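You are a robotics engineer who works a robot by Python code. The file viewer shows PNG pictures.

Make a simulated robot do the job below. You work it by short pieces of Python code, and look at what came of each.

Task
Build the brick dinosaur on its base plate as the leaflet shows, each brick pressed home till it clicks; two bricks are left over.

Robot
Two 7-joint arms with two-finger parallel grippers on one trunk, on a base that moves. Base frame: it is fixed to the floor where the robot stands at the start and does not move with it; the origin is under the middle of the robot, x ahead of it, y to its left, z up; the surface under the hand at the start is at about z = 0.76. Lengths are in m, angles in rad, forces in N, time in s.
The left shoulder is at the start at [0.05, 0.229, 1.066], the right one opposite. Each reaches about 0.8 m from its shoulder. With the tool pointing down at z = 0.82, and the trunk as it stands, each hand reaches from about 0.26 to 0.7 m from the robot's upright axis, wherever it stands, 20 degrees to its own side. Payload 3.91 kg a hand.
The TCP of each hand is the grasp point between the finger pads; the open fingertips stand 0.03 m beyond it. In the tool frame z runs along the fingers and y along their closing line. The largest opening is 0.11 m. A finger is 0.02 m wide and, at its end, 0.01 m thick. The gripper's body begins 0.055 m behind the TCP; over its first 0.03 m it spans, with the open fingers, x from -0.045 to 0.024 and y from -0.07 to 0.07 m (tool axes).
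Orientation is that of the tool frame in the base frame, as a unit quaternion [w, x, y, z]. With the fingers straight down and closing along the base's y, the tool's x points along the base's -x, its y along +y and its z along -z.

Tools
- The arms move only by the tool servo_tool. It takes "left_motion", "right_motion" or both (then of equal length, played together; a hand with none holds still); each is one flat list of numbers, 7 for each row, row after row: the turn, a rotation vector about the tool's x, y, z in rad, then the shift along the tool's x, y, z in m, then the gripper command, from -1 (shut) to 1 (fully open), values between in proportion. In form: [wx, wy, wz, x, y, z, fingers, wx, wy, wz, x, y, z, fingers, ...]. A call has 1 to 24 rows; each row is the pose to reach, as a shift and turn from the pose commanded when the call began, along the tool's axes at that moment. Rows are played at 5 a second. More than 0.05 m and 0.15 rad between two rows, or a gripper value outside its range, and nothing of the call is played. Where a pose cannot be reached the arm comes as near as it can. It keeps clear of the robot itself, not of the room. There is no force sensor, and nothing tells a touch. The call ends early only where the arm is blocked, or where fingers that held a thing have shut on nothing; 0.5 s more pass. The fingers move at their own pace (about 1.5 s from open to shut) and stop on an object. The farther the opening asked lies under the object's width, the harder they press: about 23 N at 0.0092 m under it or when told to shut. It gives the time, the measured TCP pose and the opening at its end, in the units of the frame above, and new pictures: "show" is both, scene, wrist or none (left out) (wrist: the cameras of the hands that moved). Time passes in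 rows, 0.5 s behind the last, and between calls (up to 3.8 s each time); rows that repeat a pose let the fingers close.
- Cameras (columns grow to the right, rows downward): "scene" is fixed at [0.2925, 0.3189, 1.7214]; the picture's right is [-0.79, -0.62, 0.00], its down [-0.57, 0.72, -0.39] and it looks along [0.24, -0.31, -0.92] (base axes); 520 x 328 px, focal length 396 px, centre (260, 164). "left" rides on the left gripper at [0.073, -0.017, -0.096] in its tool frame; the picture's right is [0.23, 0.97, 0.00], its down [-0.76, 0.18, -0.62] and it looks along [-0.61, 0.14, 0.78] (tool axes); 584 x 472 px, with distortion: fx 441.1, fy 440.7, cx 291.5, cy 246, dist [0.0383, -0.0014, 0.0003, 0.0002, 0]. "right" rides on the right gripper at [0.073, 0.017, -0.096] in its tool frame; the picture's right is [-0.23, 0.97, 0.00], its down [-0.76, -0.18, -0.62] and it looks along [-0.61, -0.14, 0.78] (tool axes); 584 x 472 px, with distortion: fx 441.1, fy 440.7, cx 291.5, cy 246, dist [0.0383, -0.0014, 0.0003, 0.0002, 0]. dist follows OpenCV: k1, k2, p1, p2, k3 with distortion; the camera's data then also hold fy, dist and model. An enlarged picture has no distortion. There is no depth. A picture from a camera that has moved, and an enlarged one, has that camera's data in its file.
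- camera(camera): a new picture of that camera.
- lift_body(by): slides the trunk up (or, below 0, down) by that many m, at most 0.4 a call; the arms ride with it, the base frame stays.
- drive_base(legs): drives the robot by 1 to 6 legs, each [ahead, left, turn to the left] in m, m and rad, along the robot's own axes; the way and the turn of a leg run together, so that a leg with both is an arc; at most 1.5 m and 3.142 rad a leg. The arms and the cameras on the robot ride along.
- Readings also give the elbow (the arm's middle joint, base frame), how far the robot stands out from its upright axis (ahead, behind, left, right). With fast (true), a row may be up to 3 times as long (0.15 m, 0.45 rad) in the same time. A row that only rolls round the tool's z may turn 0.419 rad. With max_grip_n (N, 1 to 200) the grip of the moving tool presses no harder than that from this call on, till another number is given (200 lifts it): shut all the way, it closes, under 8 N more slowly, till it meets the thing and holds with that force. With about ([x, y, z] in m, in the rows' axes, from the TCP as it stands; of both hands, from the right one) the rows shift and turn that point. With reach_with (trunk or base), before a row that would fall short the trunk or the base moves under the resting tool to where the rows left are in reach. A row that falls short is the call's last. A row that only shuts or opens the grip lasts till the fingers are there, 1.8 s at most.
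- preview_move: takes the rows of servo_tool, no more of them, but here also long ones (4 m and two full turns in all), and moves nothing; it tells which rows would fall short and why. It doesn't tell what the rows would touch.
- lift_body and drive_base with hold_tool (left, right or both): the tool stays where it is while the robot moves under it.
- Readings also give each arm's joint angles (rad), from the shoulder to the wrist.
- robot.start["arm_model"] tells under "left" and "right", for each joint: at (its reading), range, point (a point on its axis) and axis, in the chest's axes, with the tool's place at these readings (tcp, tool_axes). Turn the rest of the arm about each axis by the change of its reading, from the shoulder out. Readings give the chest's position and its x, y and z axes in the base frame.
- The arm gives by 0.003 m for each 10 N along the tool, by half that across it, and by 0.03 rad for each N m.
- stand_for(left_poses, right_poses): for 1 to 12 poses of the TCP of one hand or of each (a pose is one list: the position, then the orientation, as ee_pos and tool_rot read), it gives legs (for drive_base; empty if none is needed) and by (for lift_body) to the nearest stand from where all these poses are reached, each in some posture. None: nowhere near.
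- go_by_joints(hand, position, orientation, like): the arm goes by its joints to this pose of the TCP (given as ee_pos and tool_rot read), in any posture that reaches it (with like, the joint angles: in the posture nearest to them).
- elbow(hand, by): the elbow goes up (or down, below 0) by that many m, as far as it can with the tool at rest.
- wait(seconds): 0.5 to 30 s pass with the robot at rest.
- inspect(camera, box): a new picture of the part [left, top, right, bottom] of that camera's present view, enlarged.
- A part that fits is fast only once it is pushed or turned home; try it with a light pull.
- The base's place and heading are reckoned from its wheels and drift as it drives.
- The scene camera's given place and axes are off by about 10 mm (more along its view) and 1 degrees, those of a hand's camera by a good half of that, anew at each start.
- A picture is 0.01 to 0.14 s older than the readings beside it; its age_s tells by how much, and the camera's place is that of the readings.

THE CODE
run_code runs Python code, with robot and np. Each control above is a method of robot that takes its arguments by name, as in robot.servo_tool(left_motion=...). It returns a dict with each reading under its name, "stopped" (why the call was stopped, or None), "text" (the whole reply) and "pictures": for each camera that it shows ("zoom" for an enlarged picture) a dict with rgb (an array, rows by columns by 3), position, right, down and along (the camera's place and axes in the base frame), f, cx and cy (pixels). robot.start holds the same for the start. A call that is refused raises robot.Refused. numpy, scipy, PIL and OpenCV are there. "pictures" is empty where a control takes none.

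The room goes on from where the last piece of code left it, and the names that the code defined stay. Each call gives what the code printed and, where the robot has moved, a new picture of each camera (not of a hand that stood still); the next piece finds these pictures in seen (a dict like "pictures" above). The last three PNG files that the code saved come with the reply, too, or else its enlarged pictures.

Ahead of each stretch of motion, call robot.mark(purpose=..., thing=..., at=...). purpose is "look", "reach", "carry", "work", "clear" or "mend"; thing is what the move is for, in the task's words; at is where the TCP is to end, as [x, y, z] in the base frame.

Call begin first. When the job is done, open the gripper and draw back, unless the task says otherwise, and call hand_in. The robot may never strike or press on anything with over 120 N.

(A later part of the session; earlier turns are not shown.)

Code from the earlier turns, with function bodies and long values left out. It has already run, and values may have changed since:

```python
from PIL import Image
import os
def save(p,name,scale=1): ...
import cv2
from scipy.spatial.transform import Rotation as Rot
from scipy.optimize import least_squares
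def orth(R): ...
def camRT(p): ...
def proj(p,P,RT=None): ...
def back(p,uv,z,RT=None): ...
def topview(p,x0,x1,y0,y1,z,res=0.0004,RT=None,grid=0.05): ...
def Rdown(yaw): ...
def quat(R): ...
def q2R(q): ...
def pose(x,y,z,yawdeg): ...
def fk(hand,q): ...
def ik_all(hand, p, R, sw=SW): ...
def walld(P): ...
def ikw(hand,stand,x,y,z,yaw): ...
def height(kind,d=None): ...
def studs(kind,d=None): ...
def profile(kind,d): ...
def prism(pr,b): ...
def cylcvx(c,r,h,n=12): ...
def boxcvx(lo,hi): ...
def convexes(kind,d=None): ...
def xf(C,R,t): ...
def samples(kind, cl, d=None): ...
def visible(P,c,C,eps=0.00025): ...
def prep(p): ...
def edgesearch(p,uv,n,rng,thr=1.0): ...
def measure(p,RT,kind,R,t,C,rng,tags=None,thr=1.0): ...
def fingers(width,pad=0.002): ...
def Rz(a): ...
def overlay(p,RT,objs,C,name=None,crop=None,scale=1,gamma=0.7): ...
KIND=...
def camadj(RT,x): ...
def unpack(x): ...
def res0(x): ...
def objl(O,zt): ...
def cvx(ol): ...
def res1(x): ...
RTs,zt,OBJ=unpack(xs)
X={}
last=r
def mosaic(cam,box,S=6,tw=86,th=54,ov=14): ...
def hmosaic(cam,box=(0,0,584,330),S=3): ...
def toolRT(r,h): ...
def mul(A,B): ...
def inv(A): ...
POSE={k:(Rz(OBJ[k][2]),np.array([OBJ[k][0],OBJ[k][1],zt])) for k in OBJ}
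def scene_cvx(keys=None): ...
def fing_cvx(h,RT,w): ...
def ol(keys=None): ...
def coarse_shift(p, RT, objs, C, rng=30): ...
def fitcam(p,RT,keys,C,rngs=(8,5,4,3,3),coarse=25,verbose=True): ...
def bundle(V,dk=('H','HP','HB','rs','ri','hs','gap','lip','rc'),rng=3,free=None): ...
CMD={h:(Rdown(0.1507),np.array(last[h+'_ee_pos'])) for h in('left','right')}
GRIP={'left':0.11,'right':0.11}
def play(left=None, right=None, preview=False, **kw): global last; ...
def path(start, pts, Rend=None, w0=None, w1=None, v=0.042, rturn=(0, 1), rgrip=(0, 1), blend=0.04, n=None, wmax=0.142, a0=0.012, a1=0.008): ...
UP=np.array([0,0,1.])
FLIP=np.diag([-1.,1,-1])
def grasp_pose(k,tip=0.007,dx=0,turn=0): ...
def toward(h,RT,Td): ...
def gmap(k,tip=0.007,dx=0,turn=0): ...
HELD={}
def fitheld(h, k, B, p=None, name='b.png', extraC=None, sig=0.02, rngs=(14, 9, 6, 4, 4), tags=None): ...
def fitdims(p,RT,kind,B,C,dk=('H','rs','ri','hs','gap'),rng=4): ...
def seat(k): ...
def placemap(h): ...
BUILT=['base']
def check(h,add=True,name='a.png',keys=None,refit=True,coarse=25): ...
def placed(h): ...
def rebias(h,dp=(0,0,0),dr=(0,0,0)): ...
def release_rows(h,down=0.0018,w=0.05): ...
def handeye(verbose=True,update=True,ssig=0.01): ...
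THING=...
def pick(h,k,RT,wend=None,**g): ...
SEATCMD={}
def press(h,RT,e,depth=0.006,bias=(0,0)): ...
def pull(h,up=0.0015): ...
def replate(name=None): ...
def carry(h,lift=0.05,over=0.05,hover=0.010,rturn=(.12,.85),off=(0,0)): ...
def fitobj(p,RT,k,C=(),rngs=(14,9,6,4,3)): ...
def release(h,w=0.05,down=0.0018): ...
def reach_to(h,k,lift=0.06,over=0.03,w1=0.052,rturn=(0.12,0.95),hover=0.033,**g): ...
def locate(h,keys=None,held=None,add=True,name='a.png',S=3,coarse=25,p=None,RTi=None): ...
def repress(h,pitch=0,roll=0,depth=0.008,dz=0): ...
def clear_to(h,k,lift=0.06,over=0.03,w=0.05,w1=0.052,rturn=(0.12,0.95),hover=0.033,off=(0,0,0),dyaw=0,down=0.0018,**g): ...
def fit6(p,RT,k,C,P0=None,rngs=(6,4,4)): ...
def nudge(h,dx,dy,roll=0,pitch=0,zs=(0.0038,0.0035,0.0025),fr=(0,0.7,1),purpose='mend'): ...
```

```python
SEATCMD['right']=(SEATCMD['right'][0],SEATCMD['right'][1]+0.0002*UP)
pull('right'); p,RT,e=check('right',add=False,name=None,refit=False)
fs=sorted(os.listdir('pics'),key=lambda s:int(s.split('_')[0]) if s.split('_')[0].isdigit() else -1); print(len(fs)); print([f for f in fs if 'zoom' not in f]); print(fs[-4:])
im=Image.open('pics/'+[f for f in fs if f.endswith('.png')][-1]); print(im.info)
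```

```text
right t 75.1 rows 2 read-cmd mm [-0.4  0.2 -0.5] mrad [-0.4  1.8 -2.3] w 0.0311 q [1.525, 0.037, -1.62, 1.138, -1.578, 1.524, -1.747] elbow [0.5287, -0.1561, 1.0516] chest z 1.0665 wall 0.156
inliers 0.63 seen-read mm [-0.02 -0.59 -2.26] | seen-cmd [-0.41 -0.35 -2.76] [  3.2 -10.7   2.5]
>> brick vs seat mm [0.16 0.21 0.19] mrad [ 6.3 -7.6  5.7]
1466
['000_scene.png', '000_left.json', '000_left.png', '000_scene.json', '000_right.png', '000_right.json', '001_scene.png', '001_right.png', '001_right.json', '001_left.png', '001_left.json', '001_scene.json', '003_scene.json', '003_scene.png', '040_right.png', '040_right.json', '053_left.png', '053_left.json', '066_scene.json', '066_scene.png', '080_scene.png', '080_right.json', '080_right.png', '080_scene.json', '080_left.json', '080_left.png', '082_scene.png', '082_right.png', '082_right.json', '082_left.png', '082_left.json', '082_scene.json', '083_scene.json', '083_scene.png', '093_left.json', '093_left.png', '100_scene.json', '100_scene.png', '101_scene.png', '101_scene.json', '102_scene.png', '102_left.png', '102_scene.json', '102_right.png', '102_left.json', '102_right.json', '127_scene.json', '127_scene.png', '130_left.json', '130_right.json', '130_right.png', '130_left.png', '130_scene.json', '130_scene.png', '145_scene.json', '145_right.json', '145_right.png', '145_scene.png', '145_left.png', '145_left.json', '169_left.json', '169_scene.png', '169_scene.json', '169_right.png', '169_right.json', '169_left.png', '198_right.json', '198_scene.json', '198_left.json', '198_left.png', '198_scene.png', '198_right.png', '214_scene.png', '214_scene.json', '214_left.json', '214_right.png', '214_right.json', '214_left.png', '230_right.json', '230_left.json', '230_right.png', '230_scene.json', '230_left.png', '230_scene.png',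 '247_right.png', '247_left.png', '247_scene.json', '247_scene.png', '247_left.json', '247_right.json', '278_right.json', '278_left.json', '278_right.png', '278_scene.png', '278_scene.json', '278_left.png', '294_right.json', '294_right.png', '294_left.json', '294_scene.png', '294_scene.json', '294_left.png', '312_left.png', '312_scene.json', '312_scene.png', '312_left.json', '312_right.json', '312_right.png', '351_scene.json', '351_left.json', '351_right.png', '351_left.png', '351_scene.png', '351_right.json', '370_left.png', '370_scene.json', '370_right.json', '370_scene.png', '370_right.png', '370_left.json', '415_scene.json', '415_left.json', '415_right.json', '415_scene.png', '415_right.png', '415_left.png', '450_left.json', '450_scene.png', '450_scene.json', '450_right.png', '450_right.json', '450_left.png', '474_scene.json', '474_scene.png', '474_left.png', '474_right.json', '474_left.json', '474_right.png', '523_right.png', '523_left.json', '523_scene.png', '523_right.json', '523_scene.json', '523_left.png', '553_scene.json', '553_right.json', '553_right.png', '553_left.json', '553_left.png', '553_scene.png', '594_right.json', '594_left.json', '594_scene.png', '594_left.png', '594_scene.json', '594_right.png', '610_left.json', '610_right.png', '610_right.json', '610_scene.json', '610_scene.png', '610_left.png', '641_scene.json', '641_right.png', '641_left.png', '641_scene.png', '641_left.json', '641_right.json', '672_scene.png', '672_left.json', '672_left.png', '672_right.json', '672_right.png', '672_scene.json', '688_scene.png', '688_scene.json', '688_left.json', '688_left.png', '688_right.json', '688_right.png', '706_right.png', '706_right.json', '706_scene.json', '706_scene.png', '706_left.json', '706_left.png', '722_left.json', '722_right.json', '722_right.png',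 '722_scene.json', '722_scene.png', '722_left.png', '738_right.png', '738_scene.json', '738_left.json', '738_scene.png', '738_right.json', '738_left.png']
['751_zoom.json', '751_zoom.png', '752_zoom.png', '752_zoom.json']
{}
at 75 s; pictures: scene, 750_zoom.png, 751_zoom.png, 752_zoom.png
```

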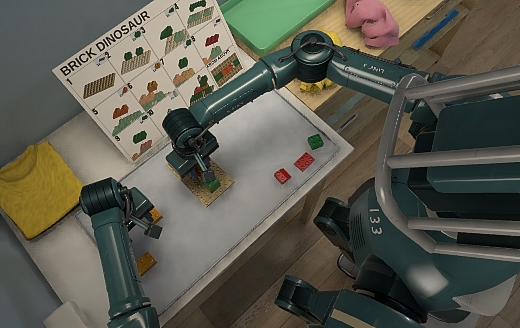

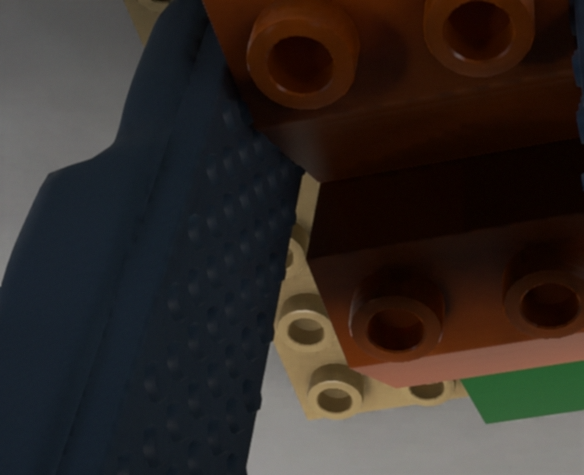

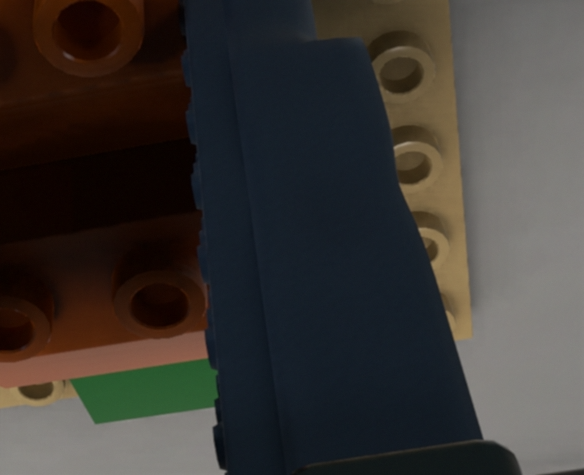

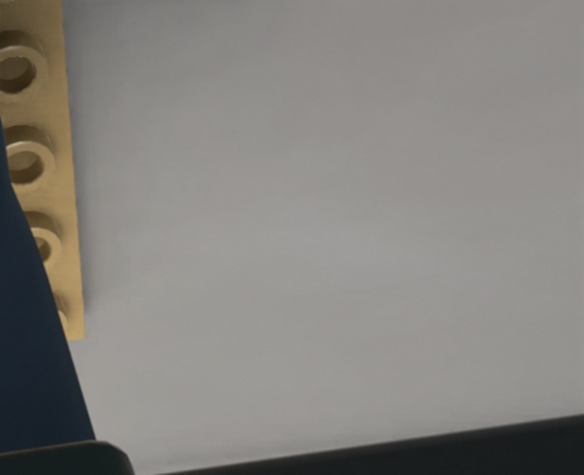

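```python
import json
def loadmos(ids,S=3):
    W,H=584*S,330*S; f=441.1*S; cx=291.5*S; cy=246.*S; out=np.zeros((H,W,3),np.float32); wt=np.zeros((H,W),np.float32)
    for i in ids:
        z=json.load(open('pics/%03d_zoom.json'%i)); rgb=np.array(Image.open('pics/%03d_zoom.png'%i).convert('RGB'))
        s=f/z['f']; M=np.array([[s,0,cx-s*z['cx']],[0,s,cy-s*z['cy']]]); h_,w_=rgb.shape[:2]
        fe=lambda n:np.minimum(1,np.minimum(np.arange(n)+.2,n-.8-np.arange(n))/42); w=cv2.warpAffine(np.outer(fe(h_),fe(w_)).astype(np.float32),M,(W,H))
        out+=cv2.warpAffine(rgb.astype(np.float32),M,(W,H),borderMode=cv2.BORDER_REPLICATE)*w[...,None]; wt+=w
    z.update(rgb=np.clip(out/np.maximum(wt,1e-9)[...,None],0,255).astype(np.uint8),f=f,cx=cx,cy=cy); return z
for i in range(380,400):
    try: z=json.load(open('pics/%03d_zoom.json'%i)); print(i,z.get('position'),z.get('cx'),z.get('cy'))
    except Exception as ex: print(i,'-')
```

```text
380 [0.639, 0.1329, 0.9032] -294.7 483.9
381 [0.639, 0.1329, 0.9032] 874.5 220.7
382 [0.639, 0.1329, 0.9032] 485.6 220.8
383 [0.639, 0.1329, 0.9032] 95.0 220.8
384 [0.639, 0.1329, 0.9032] -293.3 220.7
385 -
386 -
387 [0.6394, 0.1332, 0.9016] 876.8 742.6
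388 [0.6394, 0.1332, 0.9016] 485.7 739.9
389 [0.6394, 0.1332, 0.9016] 95.1 740.0
390 [0.6394, 0.1332, 0.9016] -295.2 742.2
391 [0.6394, 0.1332, 0.9016] 875.7 483.9
392 [0.6394, 0.1332, 0.9016] 485.6 482.6
393 [0.6394, 0.1332, 0.9016] 95.0 482.8
394 [0.6394, 0.1332, 0.9016] -294.7 483.9
395 [0.6394, 0.1332, 0.9016] 874.5 220.7
396 [0.6394, 0.1332, 0.9016] 485.6 220.8
397 [0.6394, 0.1332, 0.9016] 95.0 220.8
398 [0.6394, 0.1332, 0.9016] -293.3 220.7
399 -
at 75 s; pictures: none, as the robot has not moved
```

```python
pt=loadmos(range(387,399)); keys=['base','g1','g3','tail']
RTt=mul(mul(seat('tail'),inv((FLIP,np.array([-.0007,-.0003,.0363])))),X['right'])
C=scene_cvx(keys)+fing_cvx('right',RTt,.05)
RTt=fitcam(pt,RTt,['base'],C,coarse=25,rngs=(10,7,5,4,4,3))
def fit4(p,RT,k,C,tags=None,rngs=(6,4,3,3),dof=(0,1,2,5),B=None):
    B=B or POSE[k]; dof=list(dof)
    for rng in rngs:
        m=measure(p,RT,KIND[k],*B,C+xf(convexes(KIND[k]),*B),rng,tags=tags)
        def ap(y):
            x=np.zeros(6); x[dof]=y; return mul(B,(Rot.from_rotvec(x[3:]).as_matrix(),x[:3]))
        s=least_squares(lambda y:((proj(p,m['P']@ap(y)[0].T+ap(y)[1],RT)-m['uv'])*m['n']).sum(1)*m['w'],np.zeros(len(dof)),loss='cauchy',f_scale=.6,x_scale=np.array([1,1,1,30,30,30.])[dof]); B=ap(s.x)
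    e=mul(inv(POSE[k]),B); print(k,tags,'n',len(m['w']),'med',np.median(abs(s.fun)).round(2),(e[1]*1e3).round(2),(Rot.from_matrix(e[0]).as_rotvec()*1e3).round(1)); return B
for tags in(None,(0,),(1,2),(2,)):
    for k in('g1','tail'): fit4(pt,RTt,k,fing_cvx('right',RTt,.05)+scene_cvx([q for q in keys if q!=k]),tags)
fit4(pt,RTt,'tail',fing_cvx('right',RTt,.05)+scene_cvx(['base','g1']),None,dof=range(6))
Image.fromarray(cv2.resize((255*(pt['rgb'][150:800,480:1060]/255.)**.7).astype(np.uint8),None,fx=2.2,fy=2.2,interpolation=cv2.INTER_CUBIC)).save('a.png'); robot.camera(camera='scene');
```

```text
fitcam n 607 med 0.46 shift [-5 -3]
g1 None n 279 med 0.43 [ 0.13 -0.05  0.11] [0. 0. 2.]
tail None n 274 med 0.72 [ 0.41 -0.03  0.14] [0.  0.  4.1]
g1 (0,) n 88 med 0.21 [ 0.12 -0.05  0.13] [0.  0.  1.4]
tail (0,) n 145 med 0.39 [-0.71  0.02  1.17] [0.  0.  1.3]
g1 (1, 2) n 133 med 0.39 [ 0.2  -0.1  -0.08] [0.  0.  1.8]
tail (1, 2) n 68 med 0.37 [ 0.37 -0.14  0.19] [ 0.   0.  -1.5]
g1 (2,) n 56 med 0.98 [-0.09  0.07  0.48] [0.  0.  7.1]
tail (2,) n 28 med 0.38 [0.08 0.03 0.71] [0.  0.  0.4]
tail None n 273 med 0.3 [0.1  0.07 0.37] [5.4 7.  0.3]
at 75 s; pictures: a.png
```

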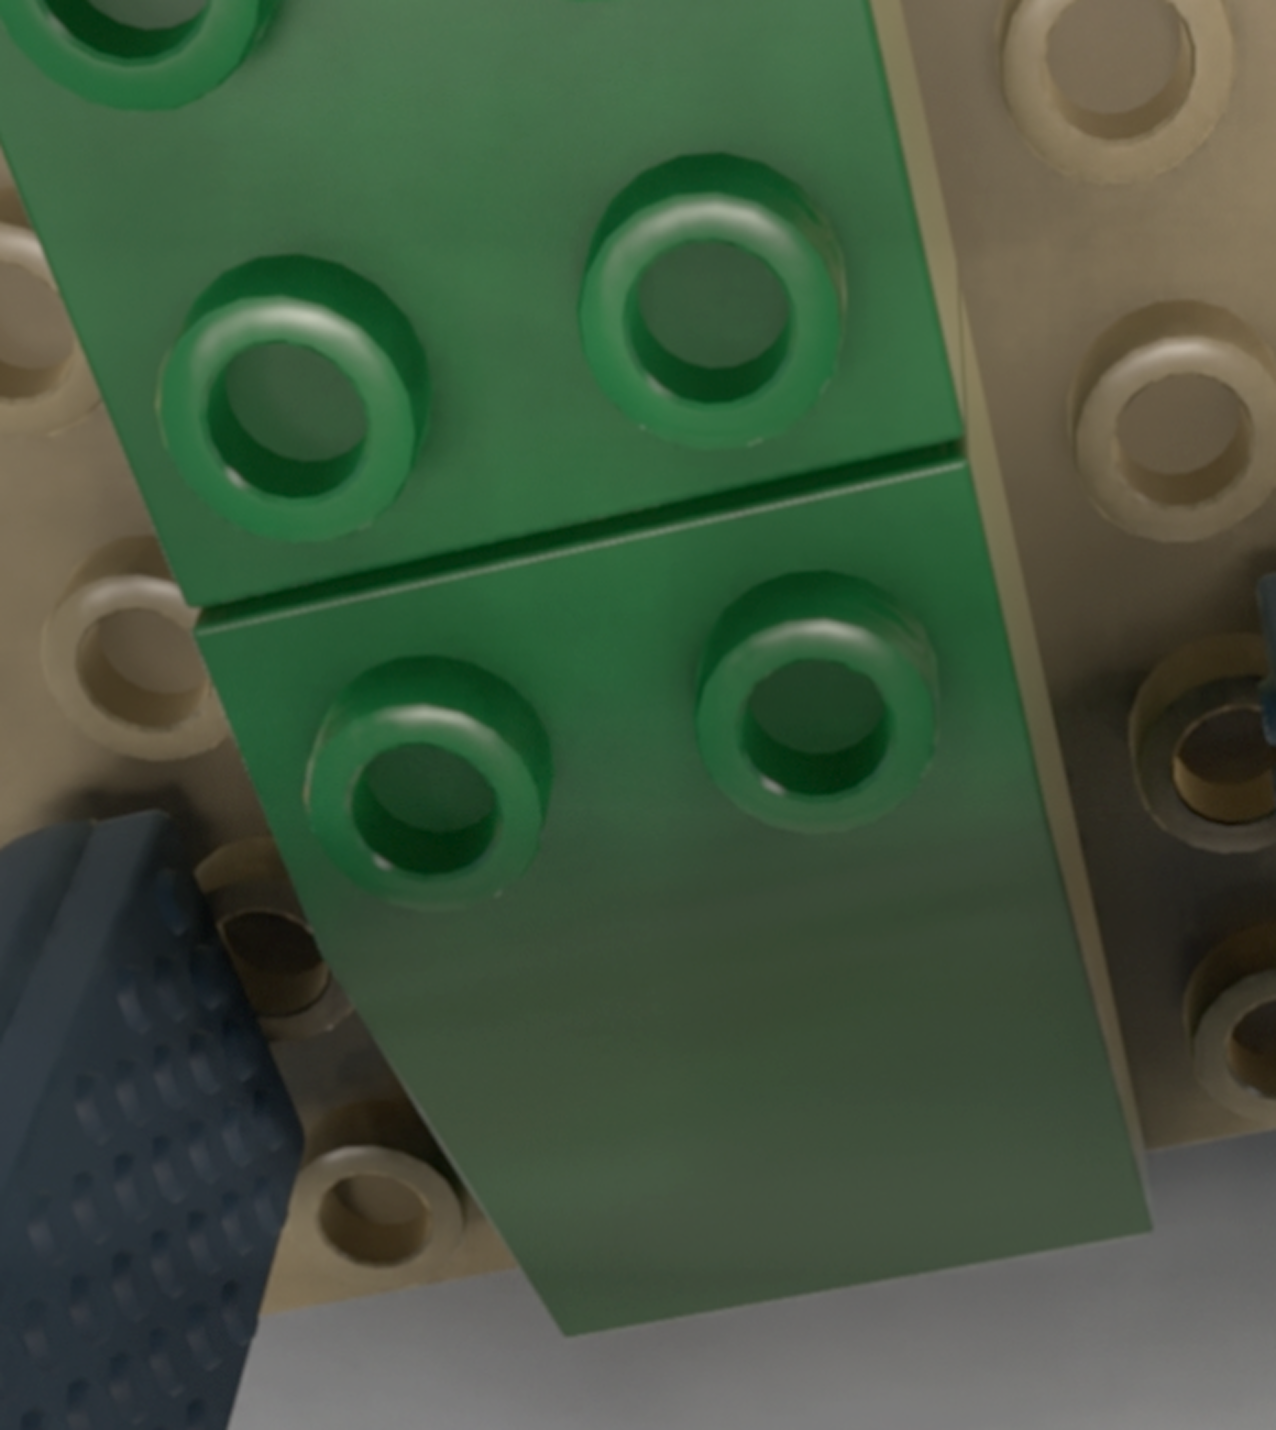

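```python
def studcentres(p,RT,k,C):
    # apparent centre of each stud's top ring at its nominal height, in the brick's frame
    B=POSE[k]; out=[]; S=studs(KIND[k]); cl=B[0].T@(RT[1]-B[1])
    m=measure(p,RT,KIND[k],*B,C,6,tags=(1,2))
    if m is None: return
    j=np.linalg.norm(m['P'][:,None,:2]-S[None,:,:2],axis=2).argmin(1)
    for i,s0 in enumerate(S):
        if (j==i).sum()<28: continue
        off=np.zeros(3)
        for rng in(6,4,3):
            mm=measure(p,RT,KIND[k],B[0],B[1]+B[0]@off,[],rng,tags=(1,2)); q=np.linalg.norm(mm['P'][:,:2]-s0[:2],axis=1)<0.006
            P=mm['P'][q]; rad=(P-s0)*[1,1,0]; rad/=np.linalg.norm(rad,axis=1,keepdims=True); g=mm['G'][q]
            f=lambda x:((proj(p,(P+[x[0],x[1],0]+rad*np.where(g==1,x[2],x[3])[:,None])@B[0].T+B[1],RT)-mm['uv'][q])*mm['n'][q]).sum(1)
            s=least_squares(f,np.r_[off[:2],0,0],loss='cauchy',f_scale=.7,x_scale=1e-4); off[:2]=s.x[:2]
        sl=(s0[:2]-cl[:2])/(cl[2]-s0[2]-.00435); out.append(np.r_[s0[:2]*1e3,s.x*1e3,sl])
    if out: print(k,'\n',np.array(out).round(2))
    return np.array(out)
C=scene_cvx(keys)+fing_cvx('right',RTt,.05)
for k in('g1','tail'): studcentres(pt,RTt,k,C)
POSE['oR']=seat('oR'); C=scene_cvx(BUILT+['oR'])+fing_cvx('right',RT,.0311)
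RTb=fitcam(p,RT,['base'],C,coarse=0,rngs=(4,3,3))
for k in('arch','oR','oL'): studcentres(p,RTb,k,C)
del POSE['oR']
```

```text
g1 
 [[-8.   -8.    0.18 -0.12 -0.01  0.01  0.17 -0.29]
 [-8.    8.    0.14 -0.13  0.04  0.05  0.17 -0.14]
 [ 8.   -8.    0.14 -0.03 -0.03  0.04  0.33 -0.29]
 [ 8.    8.    0.07 -0.03 -0.04  0.11  0.33 -0.14]]
tail 
 [[-16.    -8.     0.44  -0.18  -0.02   0.02   0.48  -0.29]
 [-16.     8.     0.46  -0.12  -0.02   0.05   0.48  -0.14]]
fitcam n 669 med 0.45 shift 
arch 
 [[-40.    -8.     0.08  -0.07  -0.05   0.14   0.19  -0.26]
 [-40.     8.     0.04  -0.08   0.1    0.14   0.19  -0.12]
 [-24.    -8.     0.11  -0.05  -0.05   0.13   0.33  -0.26]
 [-24.     8.     0.16  -0.07   0.01  -0.01   0.33  -0.12]]
oR 
 [[-8.   -8.    0.35 -0.08  0.01 -0.    0.55 -0.31]
 [-8.    8.    0.34 -0.07 -0.01 -0.01  0.55 -0.15]]
oL 
 [[-8.   -8.    0.43 -0.12 -0.03 -0.02  0.87 -0.31]]
at 75 s; pictures: none, as the robot has not moved
```

```python
release('right')
p,RT=locate('right',keys=BUILT,add=False,name=None)
Tm=gmap('tail',tip=0.0065,dx=-0.001); Tc=toward('right',RT,Tm); print((Tc[1]-CMD['right'][1]),Rot.from_matrix(Tc[0]@CMD['right'][0].T).as_rotvec())
robot.mark(purpose='mend',thing=THING['tail'],at=Tc[1].tolist())
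play(right=path(CMD['right'],[Tc[1]+0.014*UP,Tc[1]],Tc[0],0.05,0.05,v=0.03)+[(Tc[0],Tc[1],0.0)])
p,RT=locate('right',keys=BUILT,add=False)
def toolvs(h,RT,k):
    e=mul(inv(POSE[k]),mul(mul(RT,inv(X[h])),(FLIP,np.array([0,0,.03])))); print('fingertip vs',k,(e[1]*1e3).round(2),(Rot.from_matrix(e[0]).as_rotvec()*1e3).round(1))
toolvs('right',RT,'tail')
```

```text
right t 75.7 rows 2 read-cmd mm [-1.2 -0.5  1. ] mrad [-0.4  1.8 -2.3] w 0.0497 q [1.524, 0.037, -1.62, 1.136, -1.58, 1.522, -1.749] elbow [0.5287, -0.1561, 1.0516] chest z 1.0667 wall 0.156
inliers 0.66 seen-read mm [ 1.34  0.29 -1.18] | seen-cmd [ 0.15 -0.17 -0.18] [-2.2 -4.3  1.7]
[ 0.06691 -0.01052 -0.03575] [ 0.01239 -0.01271 -0.00619]
right t 77.9 rows 7 read-cmd mm [0.7 0.6 1. ] mrad [-1.6  3.7 -2.1] w 0.0309 q [1.459, -0.077, -1.635, 0.723, -1.597, 1.456, -2.039] elbow [0.5168, -0.1257, 1.0294] chest z 1.0667 wall 0.156
inliers 0.64 seen-read mm [ 0.2  -0.57 -1.14] | seen-cmd [ 0.89 -0.02 -0.19] [-1.7 -1.8 -3.5]
fingertip vs tail [-0.53  0.21  6.18] [ 0.1  2.6 -5.2]
at 78 s; pictures: scene, right, a.png
```

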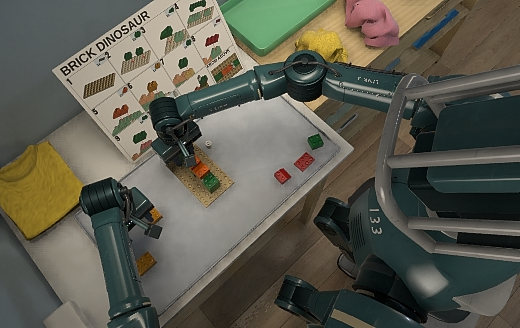

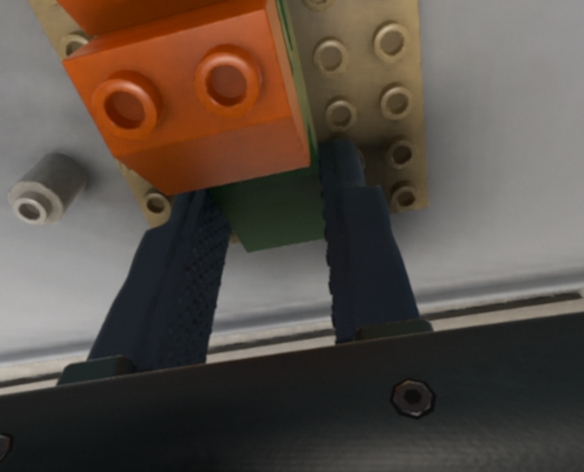

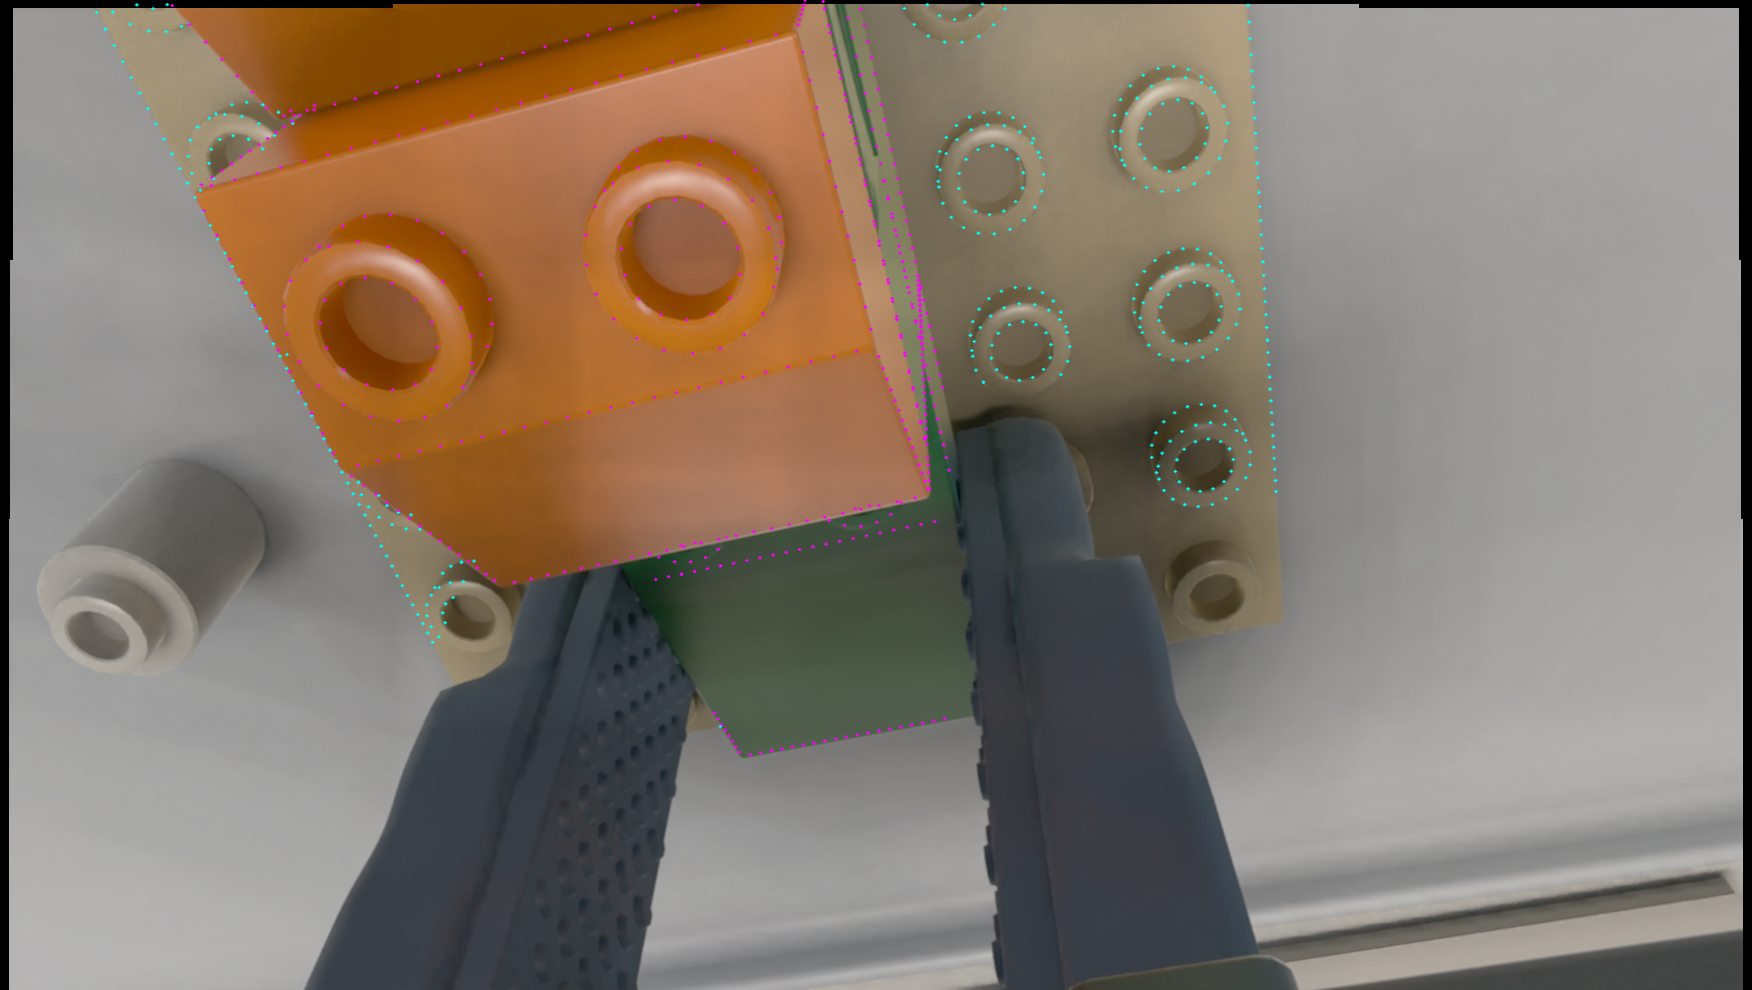

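```python
pA=p; Tc=CMD['right']; SEATCMD['right']=Tc
robot.mark(purpose='work',thing=THING['tail'],at=Tc[1].tolist())
play(right=[(Tc[0],Tc[1]-z*UP,0) for z in(0.004,0.008,0.0115)])
p,RT=locate('right',keys=BUILT,add=False,name=None,RTi=RT); toolvs('right',RT,'tail')
Image.fromarray(np.concatenate([(255*(q['rgb'][380:820,560:1300]/255.)**.6).astype(np.uint8) for q in(pA,p)],1)).save('a.png')
```

```text
right t 78.8 rows 3 read-cmd mm [ 0.5  0.7 12.2] mrad [-0.2 -4.5 -0.1] w 0.0308 q [1.457, -0.082, -1.637, 0.714, -1.6, 1.45, -2.042] elbow [0.52, -0.1232, 1.0296] chest z 1.0661 wall 0.156
inliers 0.60 seen-read mm [ 0.23 -0.64 -1.11] | seen-cmd [ 0.72  0.02 11.04] [-1.4 -7.1 -4.2]
fingertip vs tail [-0.54  0.25  5.91] [ 1.2 -2.7 -5.9]
at 79 s; pictures: scene, a.png
```

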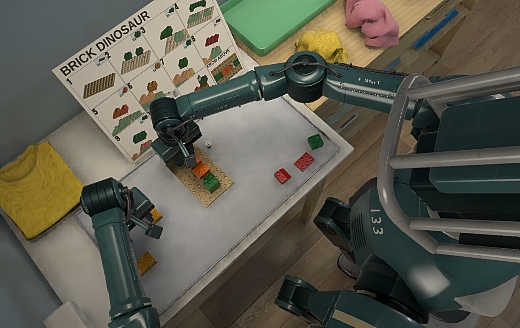

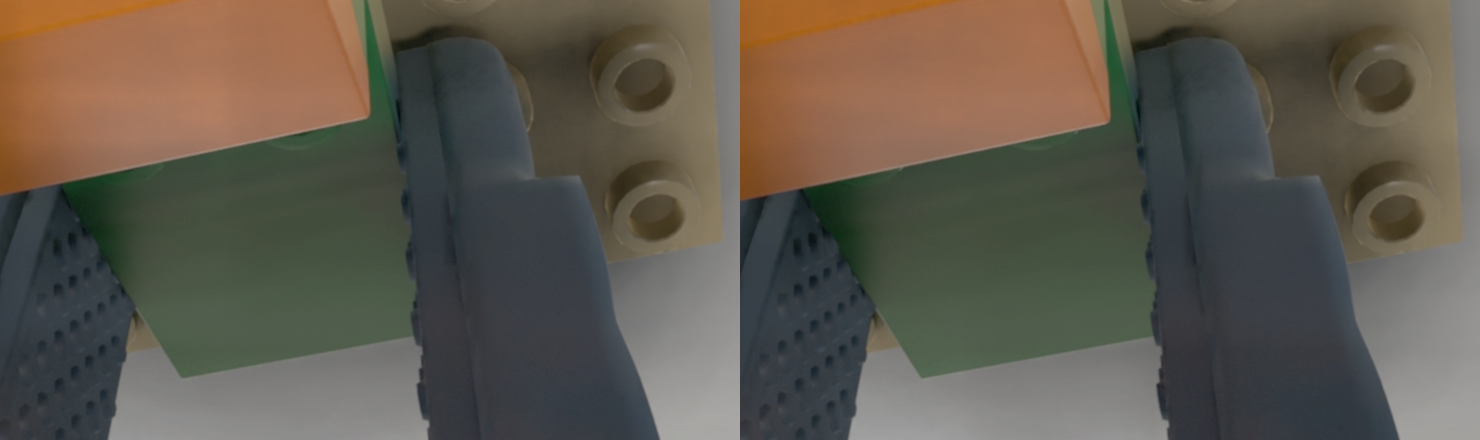

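```python
play(right=[(Tc[0],Tc[1]+z*UP,0) for z in(-0.003,0.0012)])
p,RT=locate('right',keys=BUILT,add=False,name=None,RTi=RT); toolvs('right',RT,'tail')
e=mul(inv(POSE['tail']),mul(mul(RT,inv(X['right'])),(FLIP,np.array([0,0,.03])))); assert e[1][2]<0.0061
C=scene_cvx(BUILT)+fing_cvx('right',RT,.031); RTb=fitcam(p,RT,['base'],C,coarse=0,rngs=(4,3,3)); studcentres(p,RTb,'oL',C)
G=grasp_pose('g2',tip=0.005); rows,st=release_rows('right'); end=G[1]+0.033*UP
rows+=path(st,[st[1]+0.10*UP,end+0.05*UP,end],G[0],0.05,0.052,rturn=(.2,.9))
robot.mark(purpose='clear',thing=THING['tail'],at=end.tolist()); play(right=rows)
replate('b.png')
```

```text
right t 79.7 rows 2 read-cmd mm [ 0.5 -0.6 -0.7] mrad [-2.  -2.3 -4.1] w 0.0308 q [1.461, -0.068, -1.635, 0.74, -1.599, 1.452, -2.03] elbow [0.5207, -0.1284, 1.0317] chest z 1.0665 wall 0.156
inliers 0.60 seen-read mm [ 0.17  0.69 -0.94] | seen-cmd [ 0.66  0.04 -1.69] [-1.9 -9.4 -3.7]
fingertip vs tail [-0.54  0.26  5.88] [ 1.  -5.  -5.3]
fitcam n 359 med 0.43 shift 
oL 
 [[-8.   -8.    0.21 -0.1  -0.02  0.03  0.3  -0.47]
 [-8.    8.    0.18 -0.08 -0.03  0.03  0.3  -0.23]]
right t 84.1 rows 18 read-cmd mm [-0.3 -0.4  0.1] mrad [-0.5 -1.9  3.9] w 0.0527 q [1.518, 1.014, -1.709, 2.412, -1.726, 1.471, -1.049] elbow [0.4386, -0.4367, 1.056] chest z 1.0657 wall 0.152
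plate moved since start mm [-4.64 -2.07  0.  ] mrad -7.9 med 0.35
at 84 s; pictures: scene, right, b.png
```

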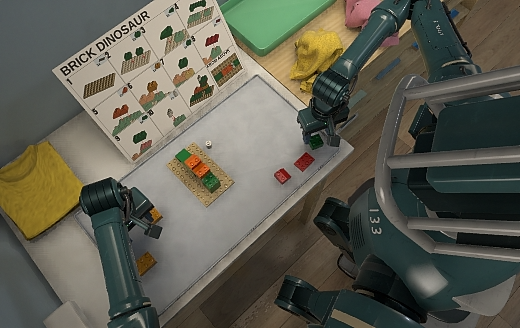

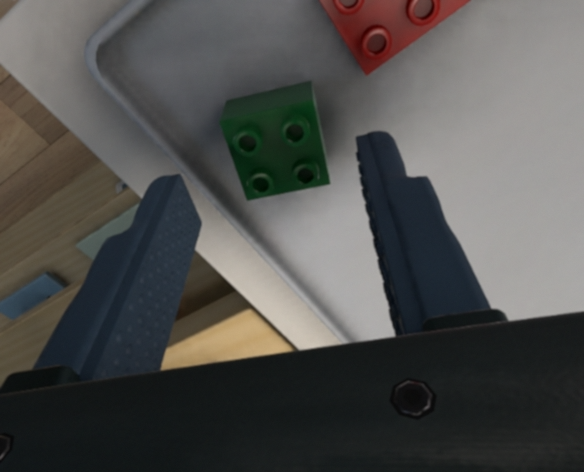

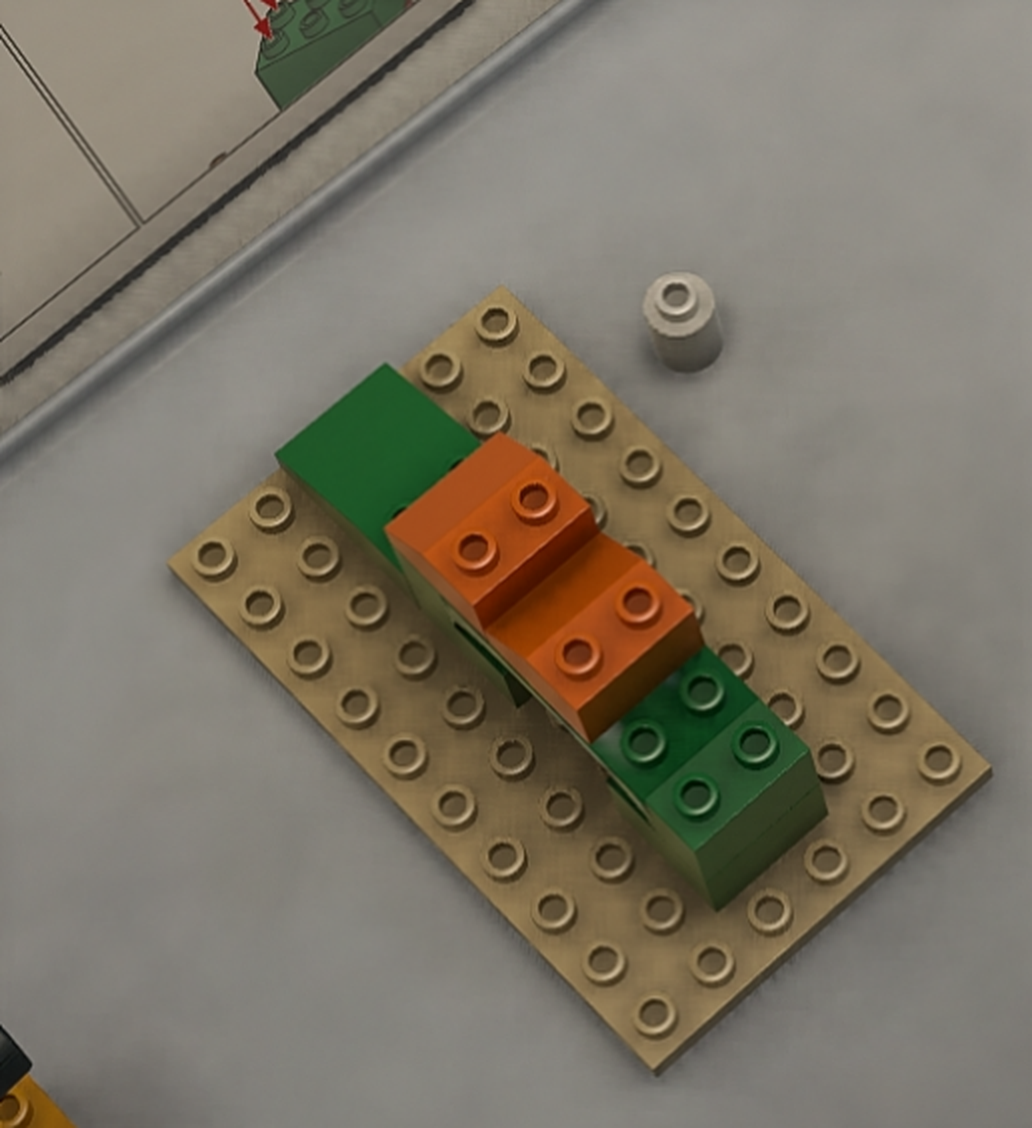

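```python
def pick(h,k,RT,wend=None,via=None,fit=True,**g):
    Tm=gmap(k,**g); Tc=toward(h,RT,Tm); w0=GRIP[h]
    robot.mark(purpose='reach',thing=THING[k],at=Tc[1].tolist())
    play(**{h:path(CMD[h],([Tc[1]+via*UP] if via else [])+[Tc[1]],Tc[0],w0,wend or w0-0.006,rturn=(0,.6) if via else (0,1))+[(Tc[0],Tc[1],0.0)]})
    B=mul(inv(Tm),POSE.pop(k)); HELD[h]=(k,B)
    if fit: HELD[h]=(k,fitheld(h,k,B))
    return np.linalg.norm(HELD[h][1][1]-B[1])
p,RT=locate('left',name=None,add=False)
d=pick('left','y22',RT,via=0.058,wend=0.05,tip=0.005)
assert d<0.003 and last['left_width']>0.028
carry('left',0.08,0.05,off=(-0.003,0))
p,RT,e=check('left')
```

```text
inliers 0.86 seen-read mm [-0.29  0.01 -1.47] | seen-cmd [-0.09 -0.1   0.76] [ 1.6  3.7 -1.6]
left t 86.5 rows 8 read-cmd mm [ 0.4 -0.1  0.1] mrad [ 1.3 -0.3  4.8] w 0.0312 q [1.417, 0.527, -1.573, 1.255, -1.676, 1.45, -2.698] elbow [0.4069, 0.4166, 1.0213] chest z 1.0657 wall 0.186
held y22 n 289 / 289 med 0.29 pos [ 0.24  0.15 34.31] drot mrad [-1.2  2.8  3.6]
left t 89.2 rows 11 read-cmd mm [0.4 0.9 2.3] mrad [ 1.1 -3.4  2.8] w 0.0312 q [1.51, 0.363, -1.569, 1.574, -1.632, 1.548, -2.222] elbow [0.4338, 0.3779, 1.0495] chest z 1.0671 wall 0.220
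held y22 n 288 / 288 med 0.4 pos [ 0.34  0.06 34.13] drot mrad [2.2 1.2 0.4]
inliers 0.75 seen-read mm [-1.57 -0.08 -1.49] | seen-cmd [-1.16  0.77  0.82] [ 0.5 -8.2  2. ]
>> brick vs seat mm [-4.09  0.57 10.99] mrad [-0.6 -6.9  1.6]
at 89 s; pictures: scene, left, b.png, a.png
```

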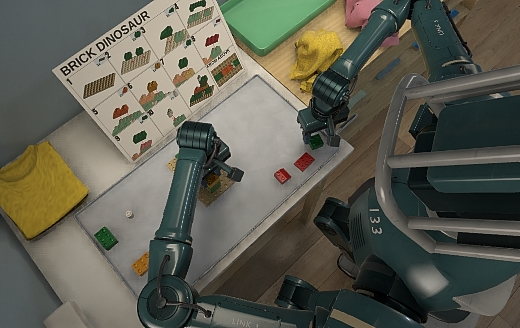

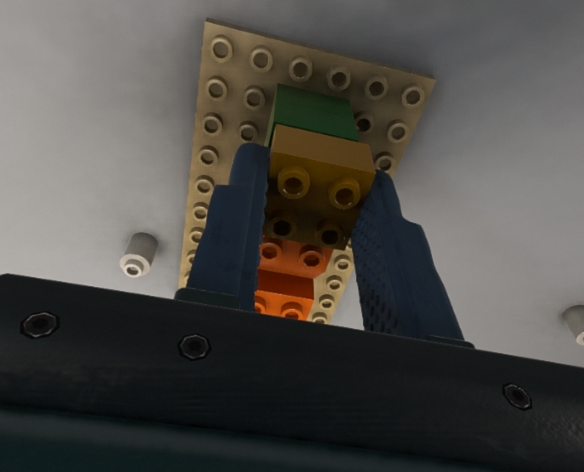

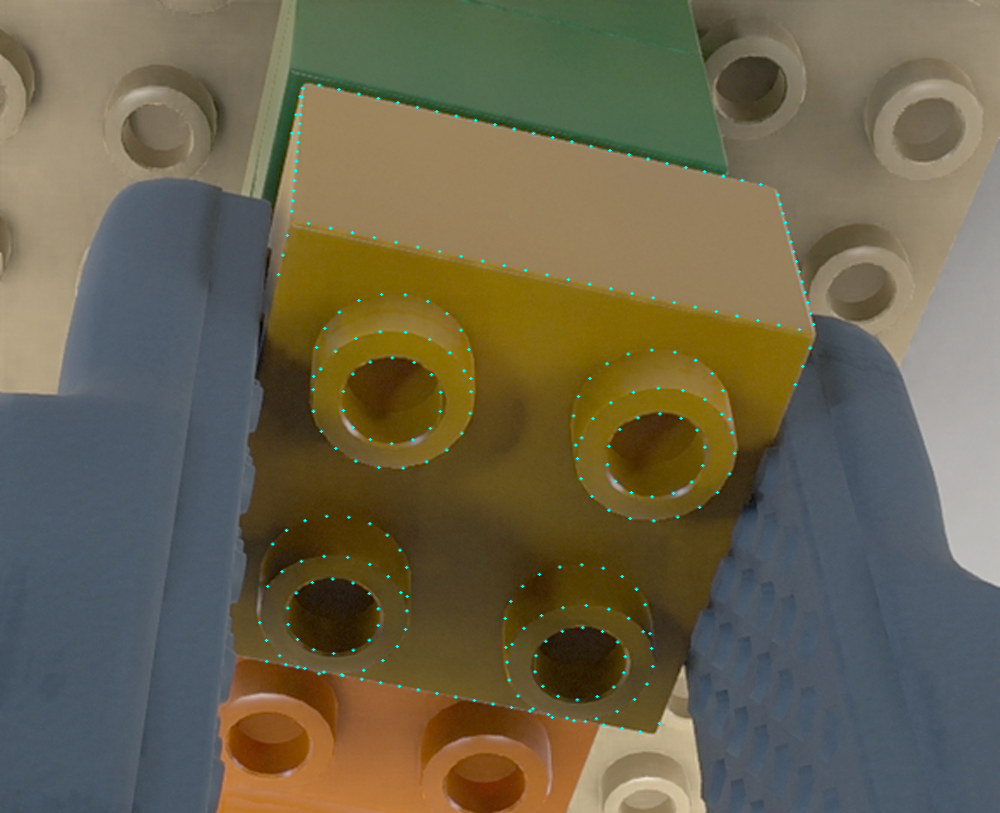

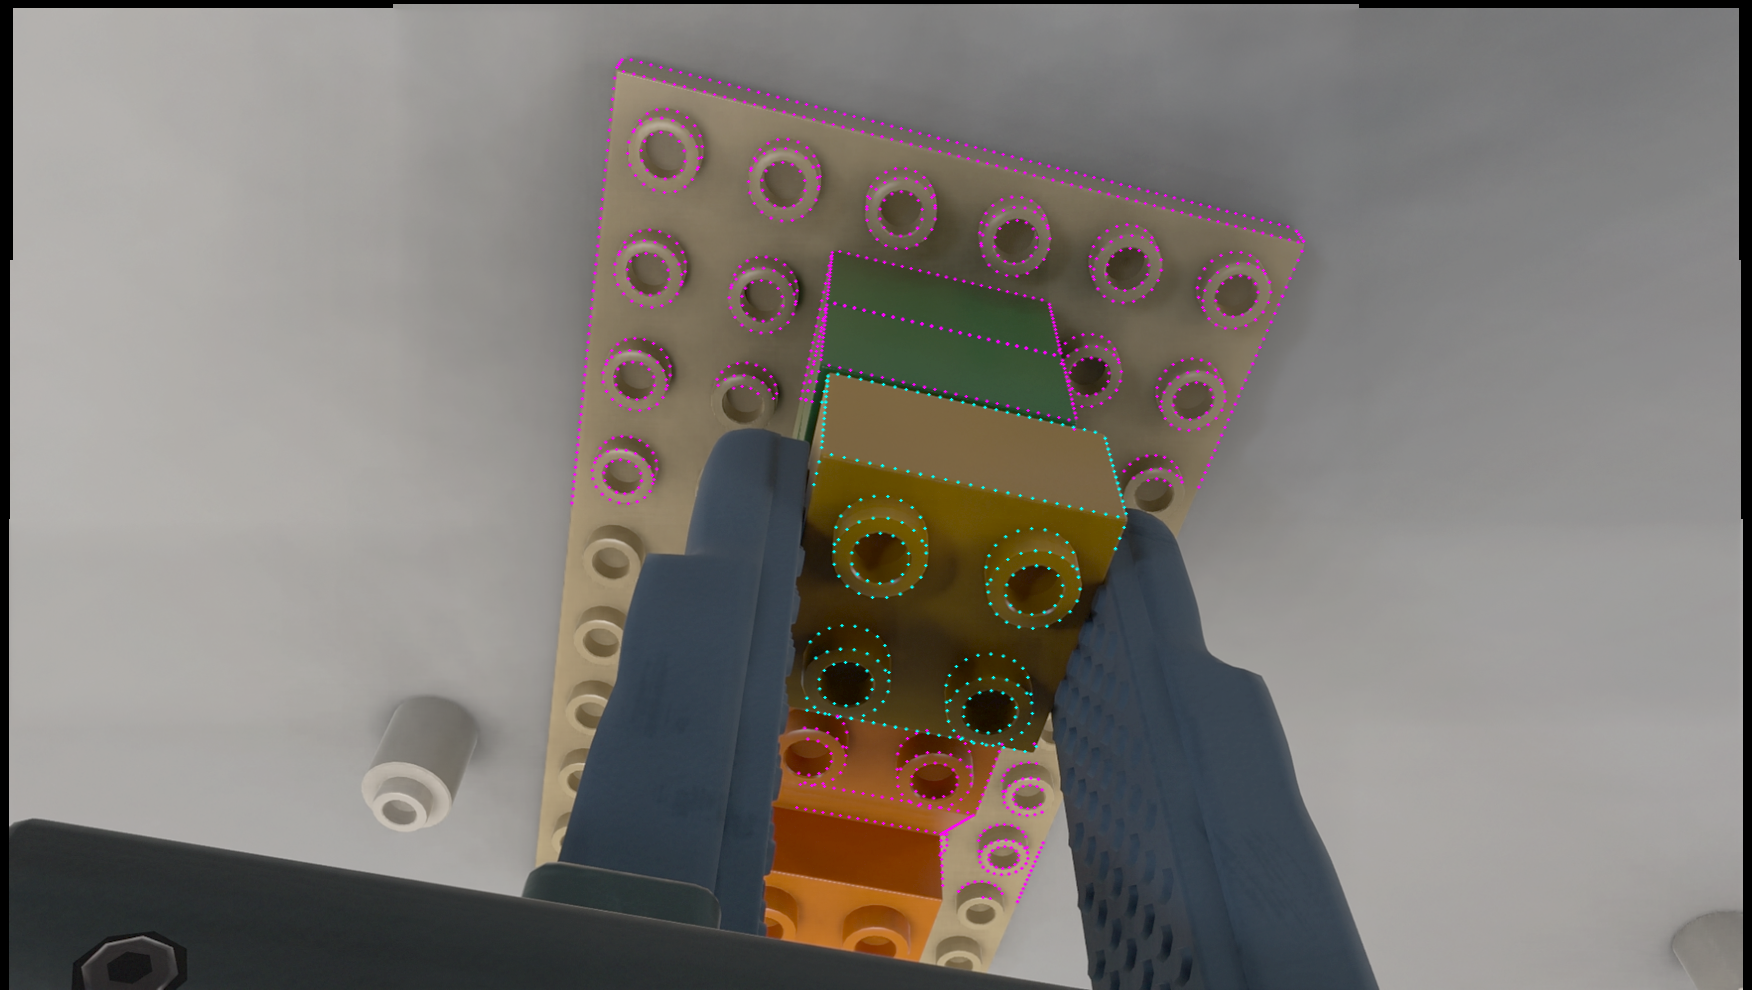

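```python
def engage(h,RT,e,bias=(0.0001,0),zend=0.002):
    k,B=HELD[h]; rv=Rot.from_matrix(e[0]).as_rotvec(); keep=np.clip(rv*[.5,.5,0],-.003,.003)
    Td=mul(mul(seat(k),(Rot.from_rotvec(keep).as_matrix(),np.array([bias[0],bias[1],0.]))),inv(B)); Tc=toward(h,RT,Td); SEATCMD[h]=Tc
    robot.mark(purpose='carry',thing=THING[k],at=(Tc[1]+zend*UP).tolist())
    play(**{h:[(Tc[0],Tc[1]+z*UP,0) for z in(0.0078,0.0052,zend)]})
def entered(e): return e[1][2]<0.0039 and abs(e[1][0]-0.00015)<0.0004 and abs(e[1][1])<0.0004
engage('left',RT,e)
p,RT,e=check('left',add=False,name=None,refit=False)
assert entered(e)
repress('left',depth=0.011,pitch=0.004)
p,RT,e=check('left',add=False,name=None)
```

```text
left t 90.0 rows 3 read-cmd mm [-1.   1.2  3.3] mrad [ 0.3 -7.2  4.5] w 0.0312 q [1.497, 0.351, -1.576, 1.548, -1.642, 1.536, -2.234] elbow [0.4324, 0.372, 1.0446] chest z 1.0672 wall 0.226
inliers 0.71 seen-read mm [-0.27 -0.4  -1.14] | seen-cmd [-1.27  0.77  2.2 ] [ -0.5 -12.6   1.3]
>> brick vs seat mm [ 0.06 -0.06  3.35] mrad [-0.5 -7.5 -0.8]
left t 91.1 rows 4 read-cmd mm [-0.5  1.6 13.3] mrad [ 0.  -7.2  6.5] w 0.0312 q [1.491, 0.346, -1.578, 1.534, -1.644, 1.532, -2.243] elbow [0.4346, 0.3678, 1.0408] chest z 1.0676 wall 0.230
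held y22 n 286 / 288 med 0.38 pos [ 0.33  0.1  34.07] drot mrad [-1.5 -1.7 -0.3]
inliers 0.69 seen-read mm [-0.77 -0.84 -1.53] | seen-cmd [-1.3   0.75 11.81] [ -0.8 -12.5   1. ]
>> brick vs seat mm [ 0.04 -0.05  0.02] mrad [ 0.6 -5.2 -0.8]
at 91 s; pictures: scene, left, b.png
```

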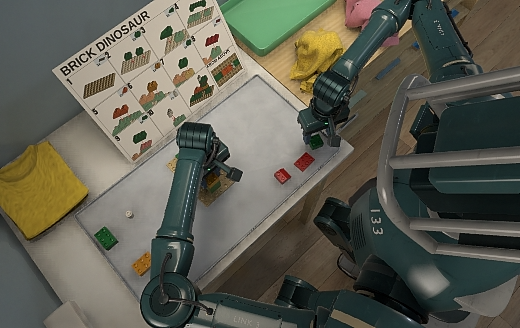

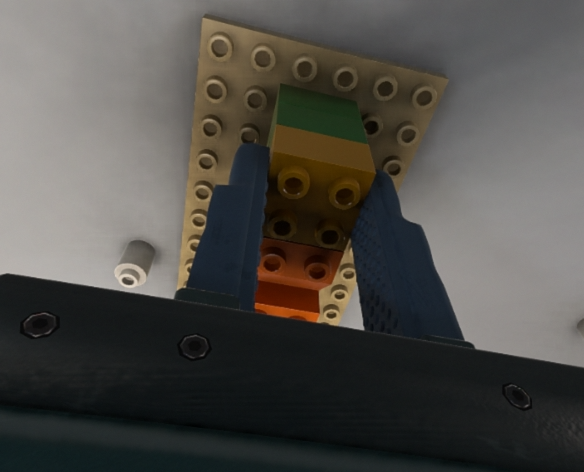

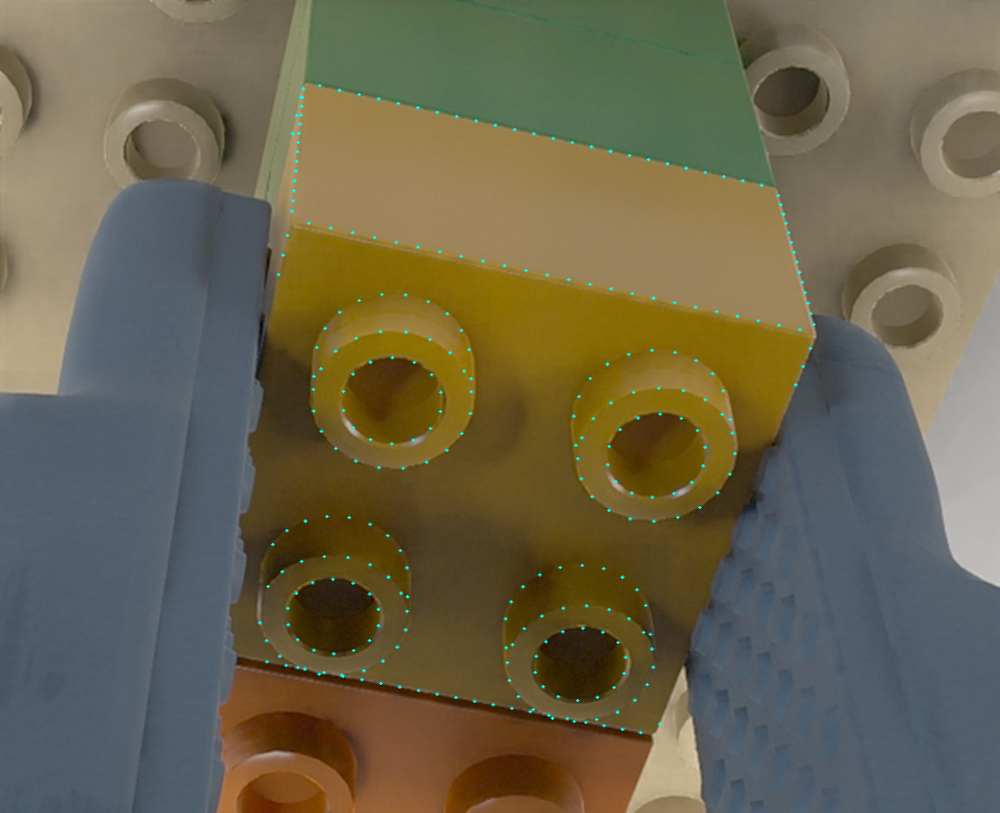

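```python
pull('left'); p,RT,e=check('left',add=False,name=None,refit=False)
assert e[1][2]<0.0005
clear_to('left','head',lift=0.05,over=0.04,w1=0.068,tip=0.005,turn=np.pi/2,rturn=(.1,.92))
replate()
p,RT=locate('right')
E=mul(RT,inv(X['right'])); 
for zz in (0,0.005,0.01): print(zz,((back(p,[[420,400],[560,540],[700,690]],zt+zz,RT)-POSE['g2'][1])@POSE['g2'][0]*1e3).round(1).tolist())
print(((np.array([[.024,.016,0],[.016,.008,0]])@POSE['red'][0].T+POSE['red'][1]-POSE['g2'][1])@POSE['g2'][0]*1e3).round(1))
```

```text
left t 91.9 rows 2 read-cmd mm [-0.3  1.1  0.7] mrad [2.6 0.7 4.4] w 0.0312 q [1.494, 0.346, -1.576, 1.536, -1.637, 1.539, -2.241] elbow [0.4363, 0.3695, 1.0445] chest z 1.0667 wall 0.228
inliers 0.68 seen-read mm [-0.95 -0.34 -1.4 ] | seen-cmd [-1.28  0.75 -0.65] [ -0.4 -12.    0.8]
>> brick vs seat mm [ 0.04 -0.04  0.05] mrad [ 0.9 -4.6 -1. ]
left t 96.3 rows 18 read-cmd mm [ 0.  -0.   0.4] mrad [4.3 1.1 2.9] w 0.0689 q [1.475, 0.468, -1.532, 0.766, -1.632, 1.506, -1.571] elbow [0.4179, 0.4069, 1.0407] chest z 1.0669 wall 0.194
plate moved since start mm [-4.36 -2.59  0.  ] mrad -4.4 med 0.36
inliers 0.79 seen-read mm [ 0.49 -0.09 -1.5 ] | seen-cmd [-0.15 -0.43  0.23] [-1.7  4.  -0.6]
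0 [[-11.3, -52.0, 0.0], [11.8, -42.1, 0.0], [40.2, -31.2, 0.0]]
0.005 [[-13.0, -49.7, 5.0], [9.3, -40.1, 5.0], [36.9, -29.5, 5.0]]
0.01 [[-14.8, -47.3, 10.0], [6.8, -38.1, 10.0], [33.5, -27.8, 10.0]]
[[-14.7  34.    0. ]
 [-25.3  38.1   0. ]]
at 96 s; pictures: scene, left, a.png
```

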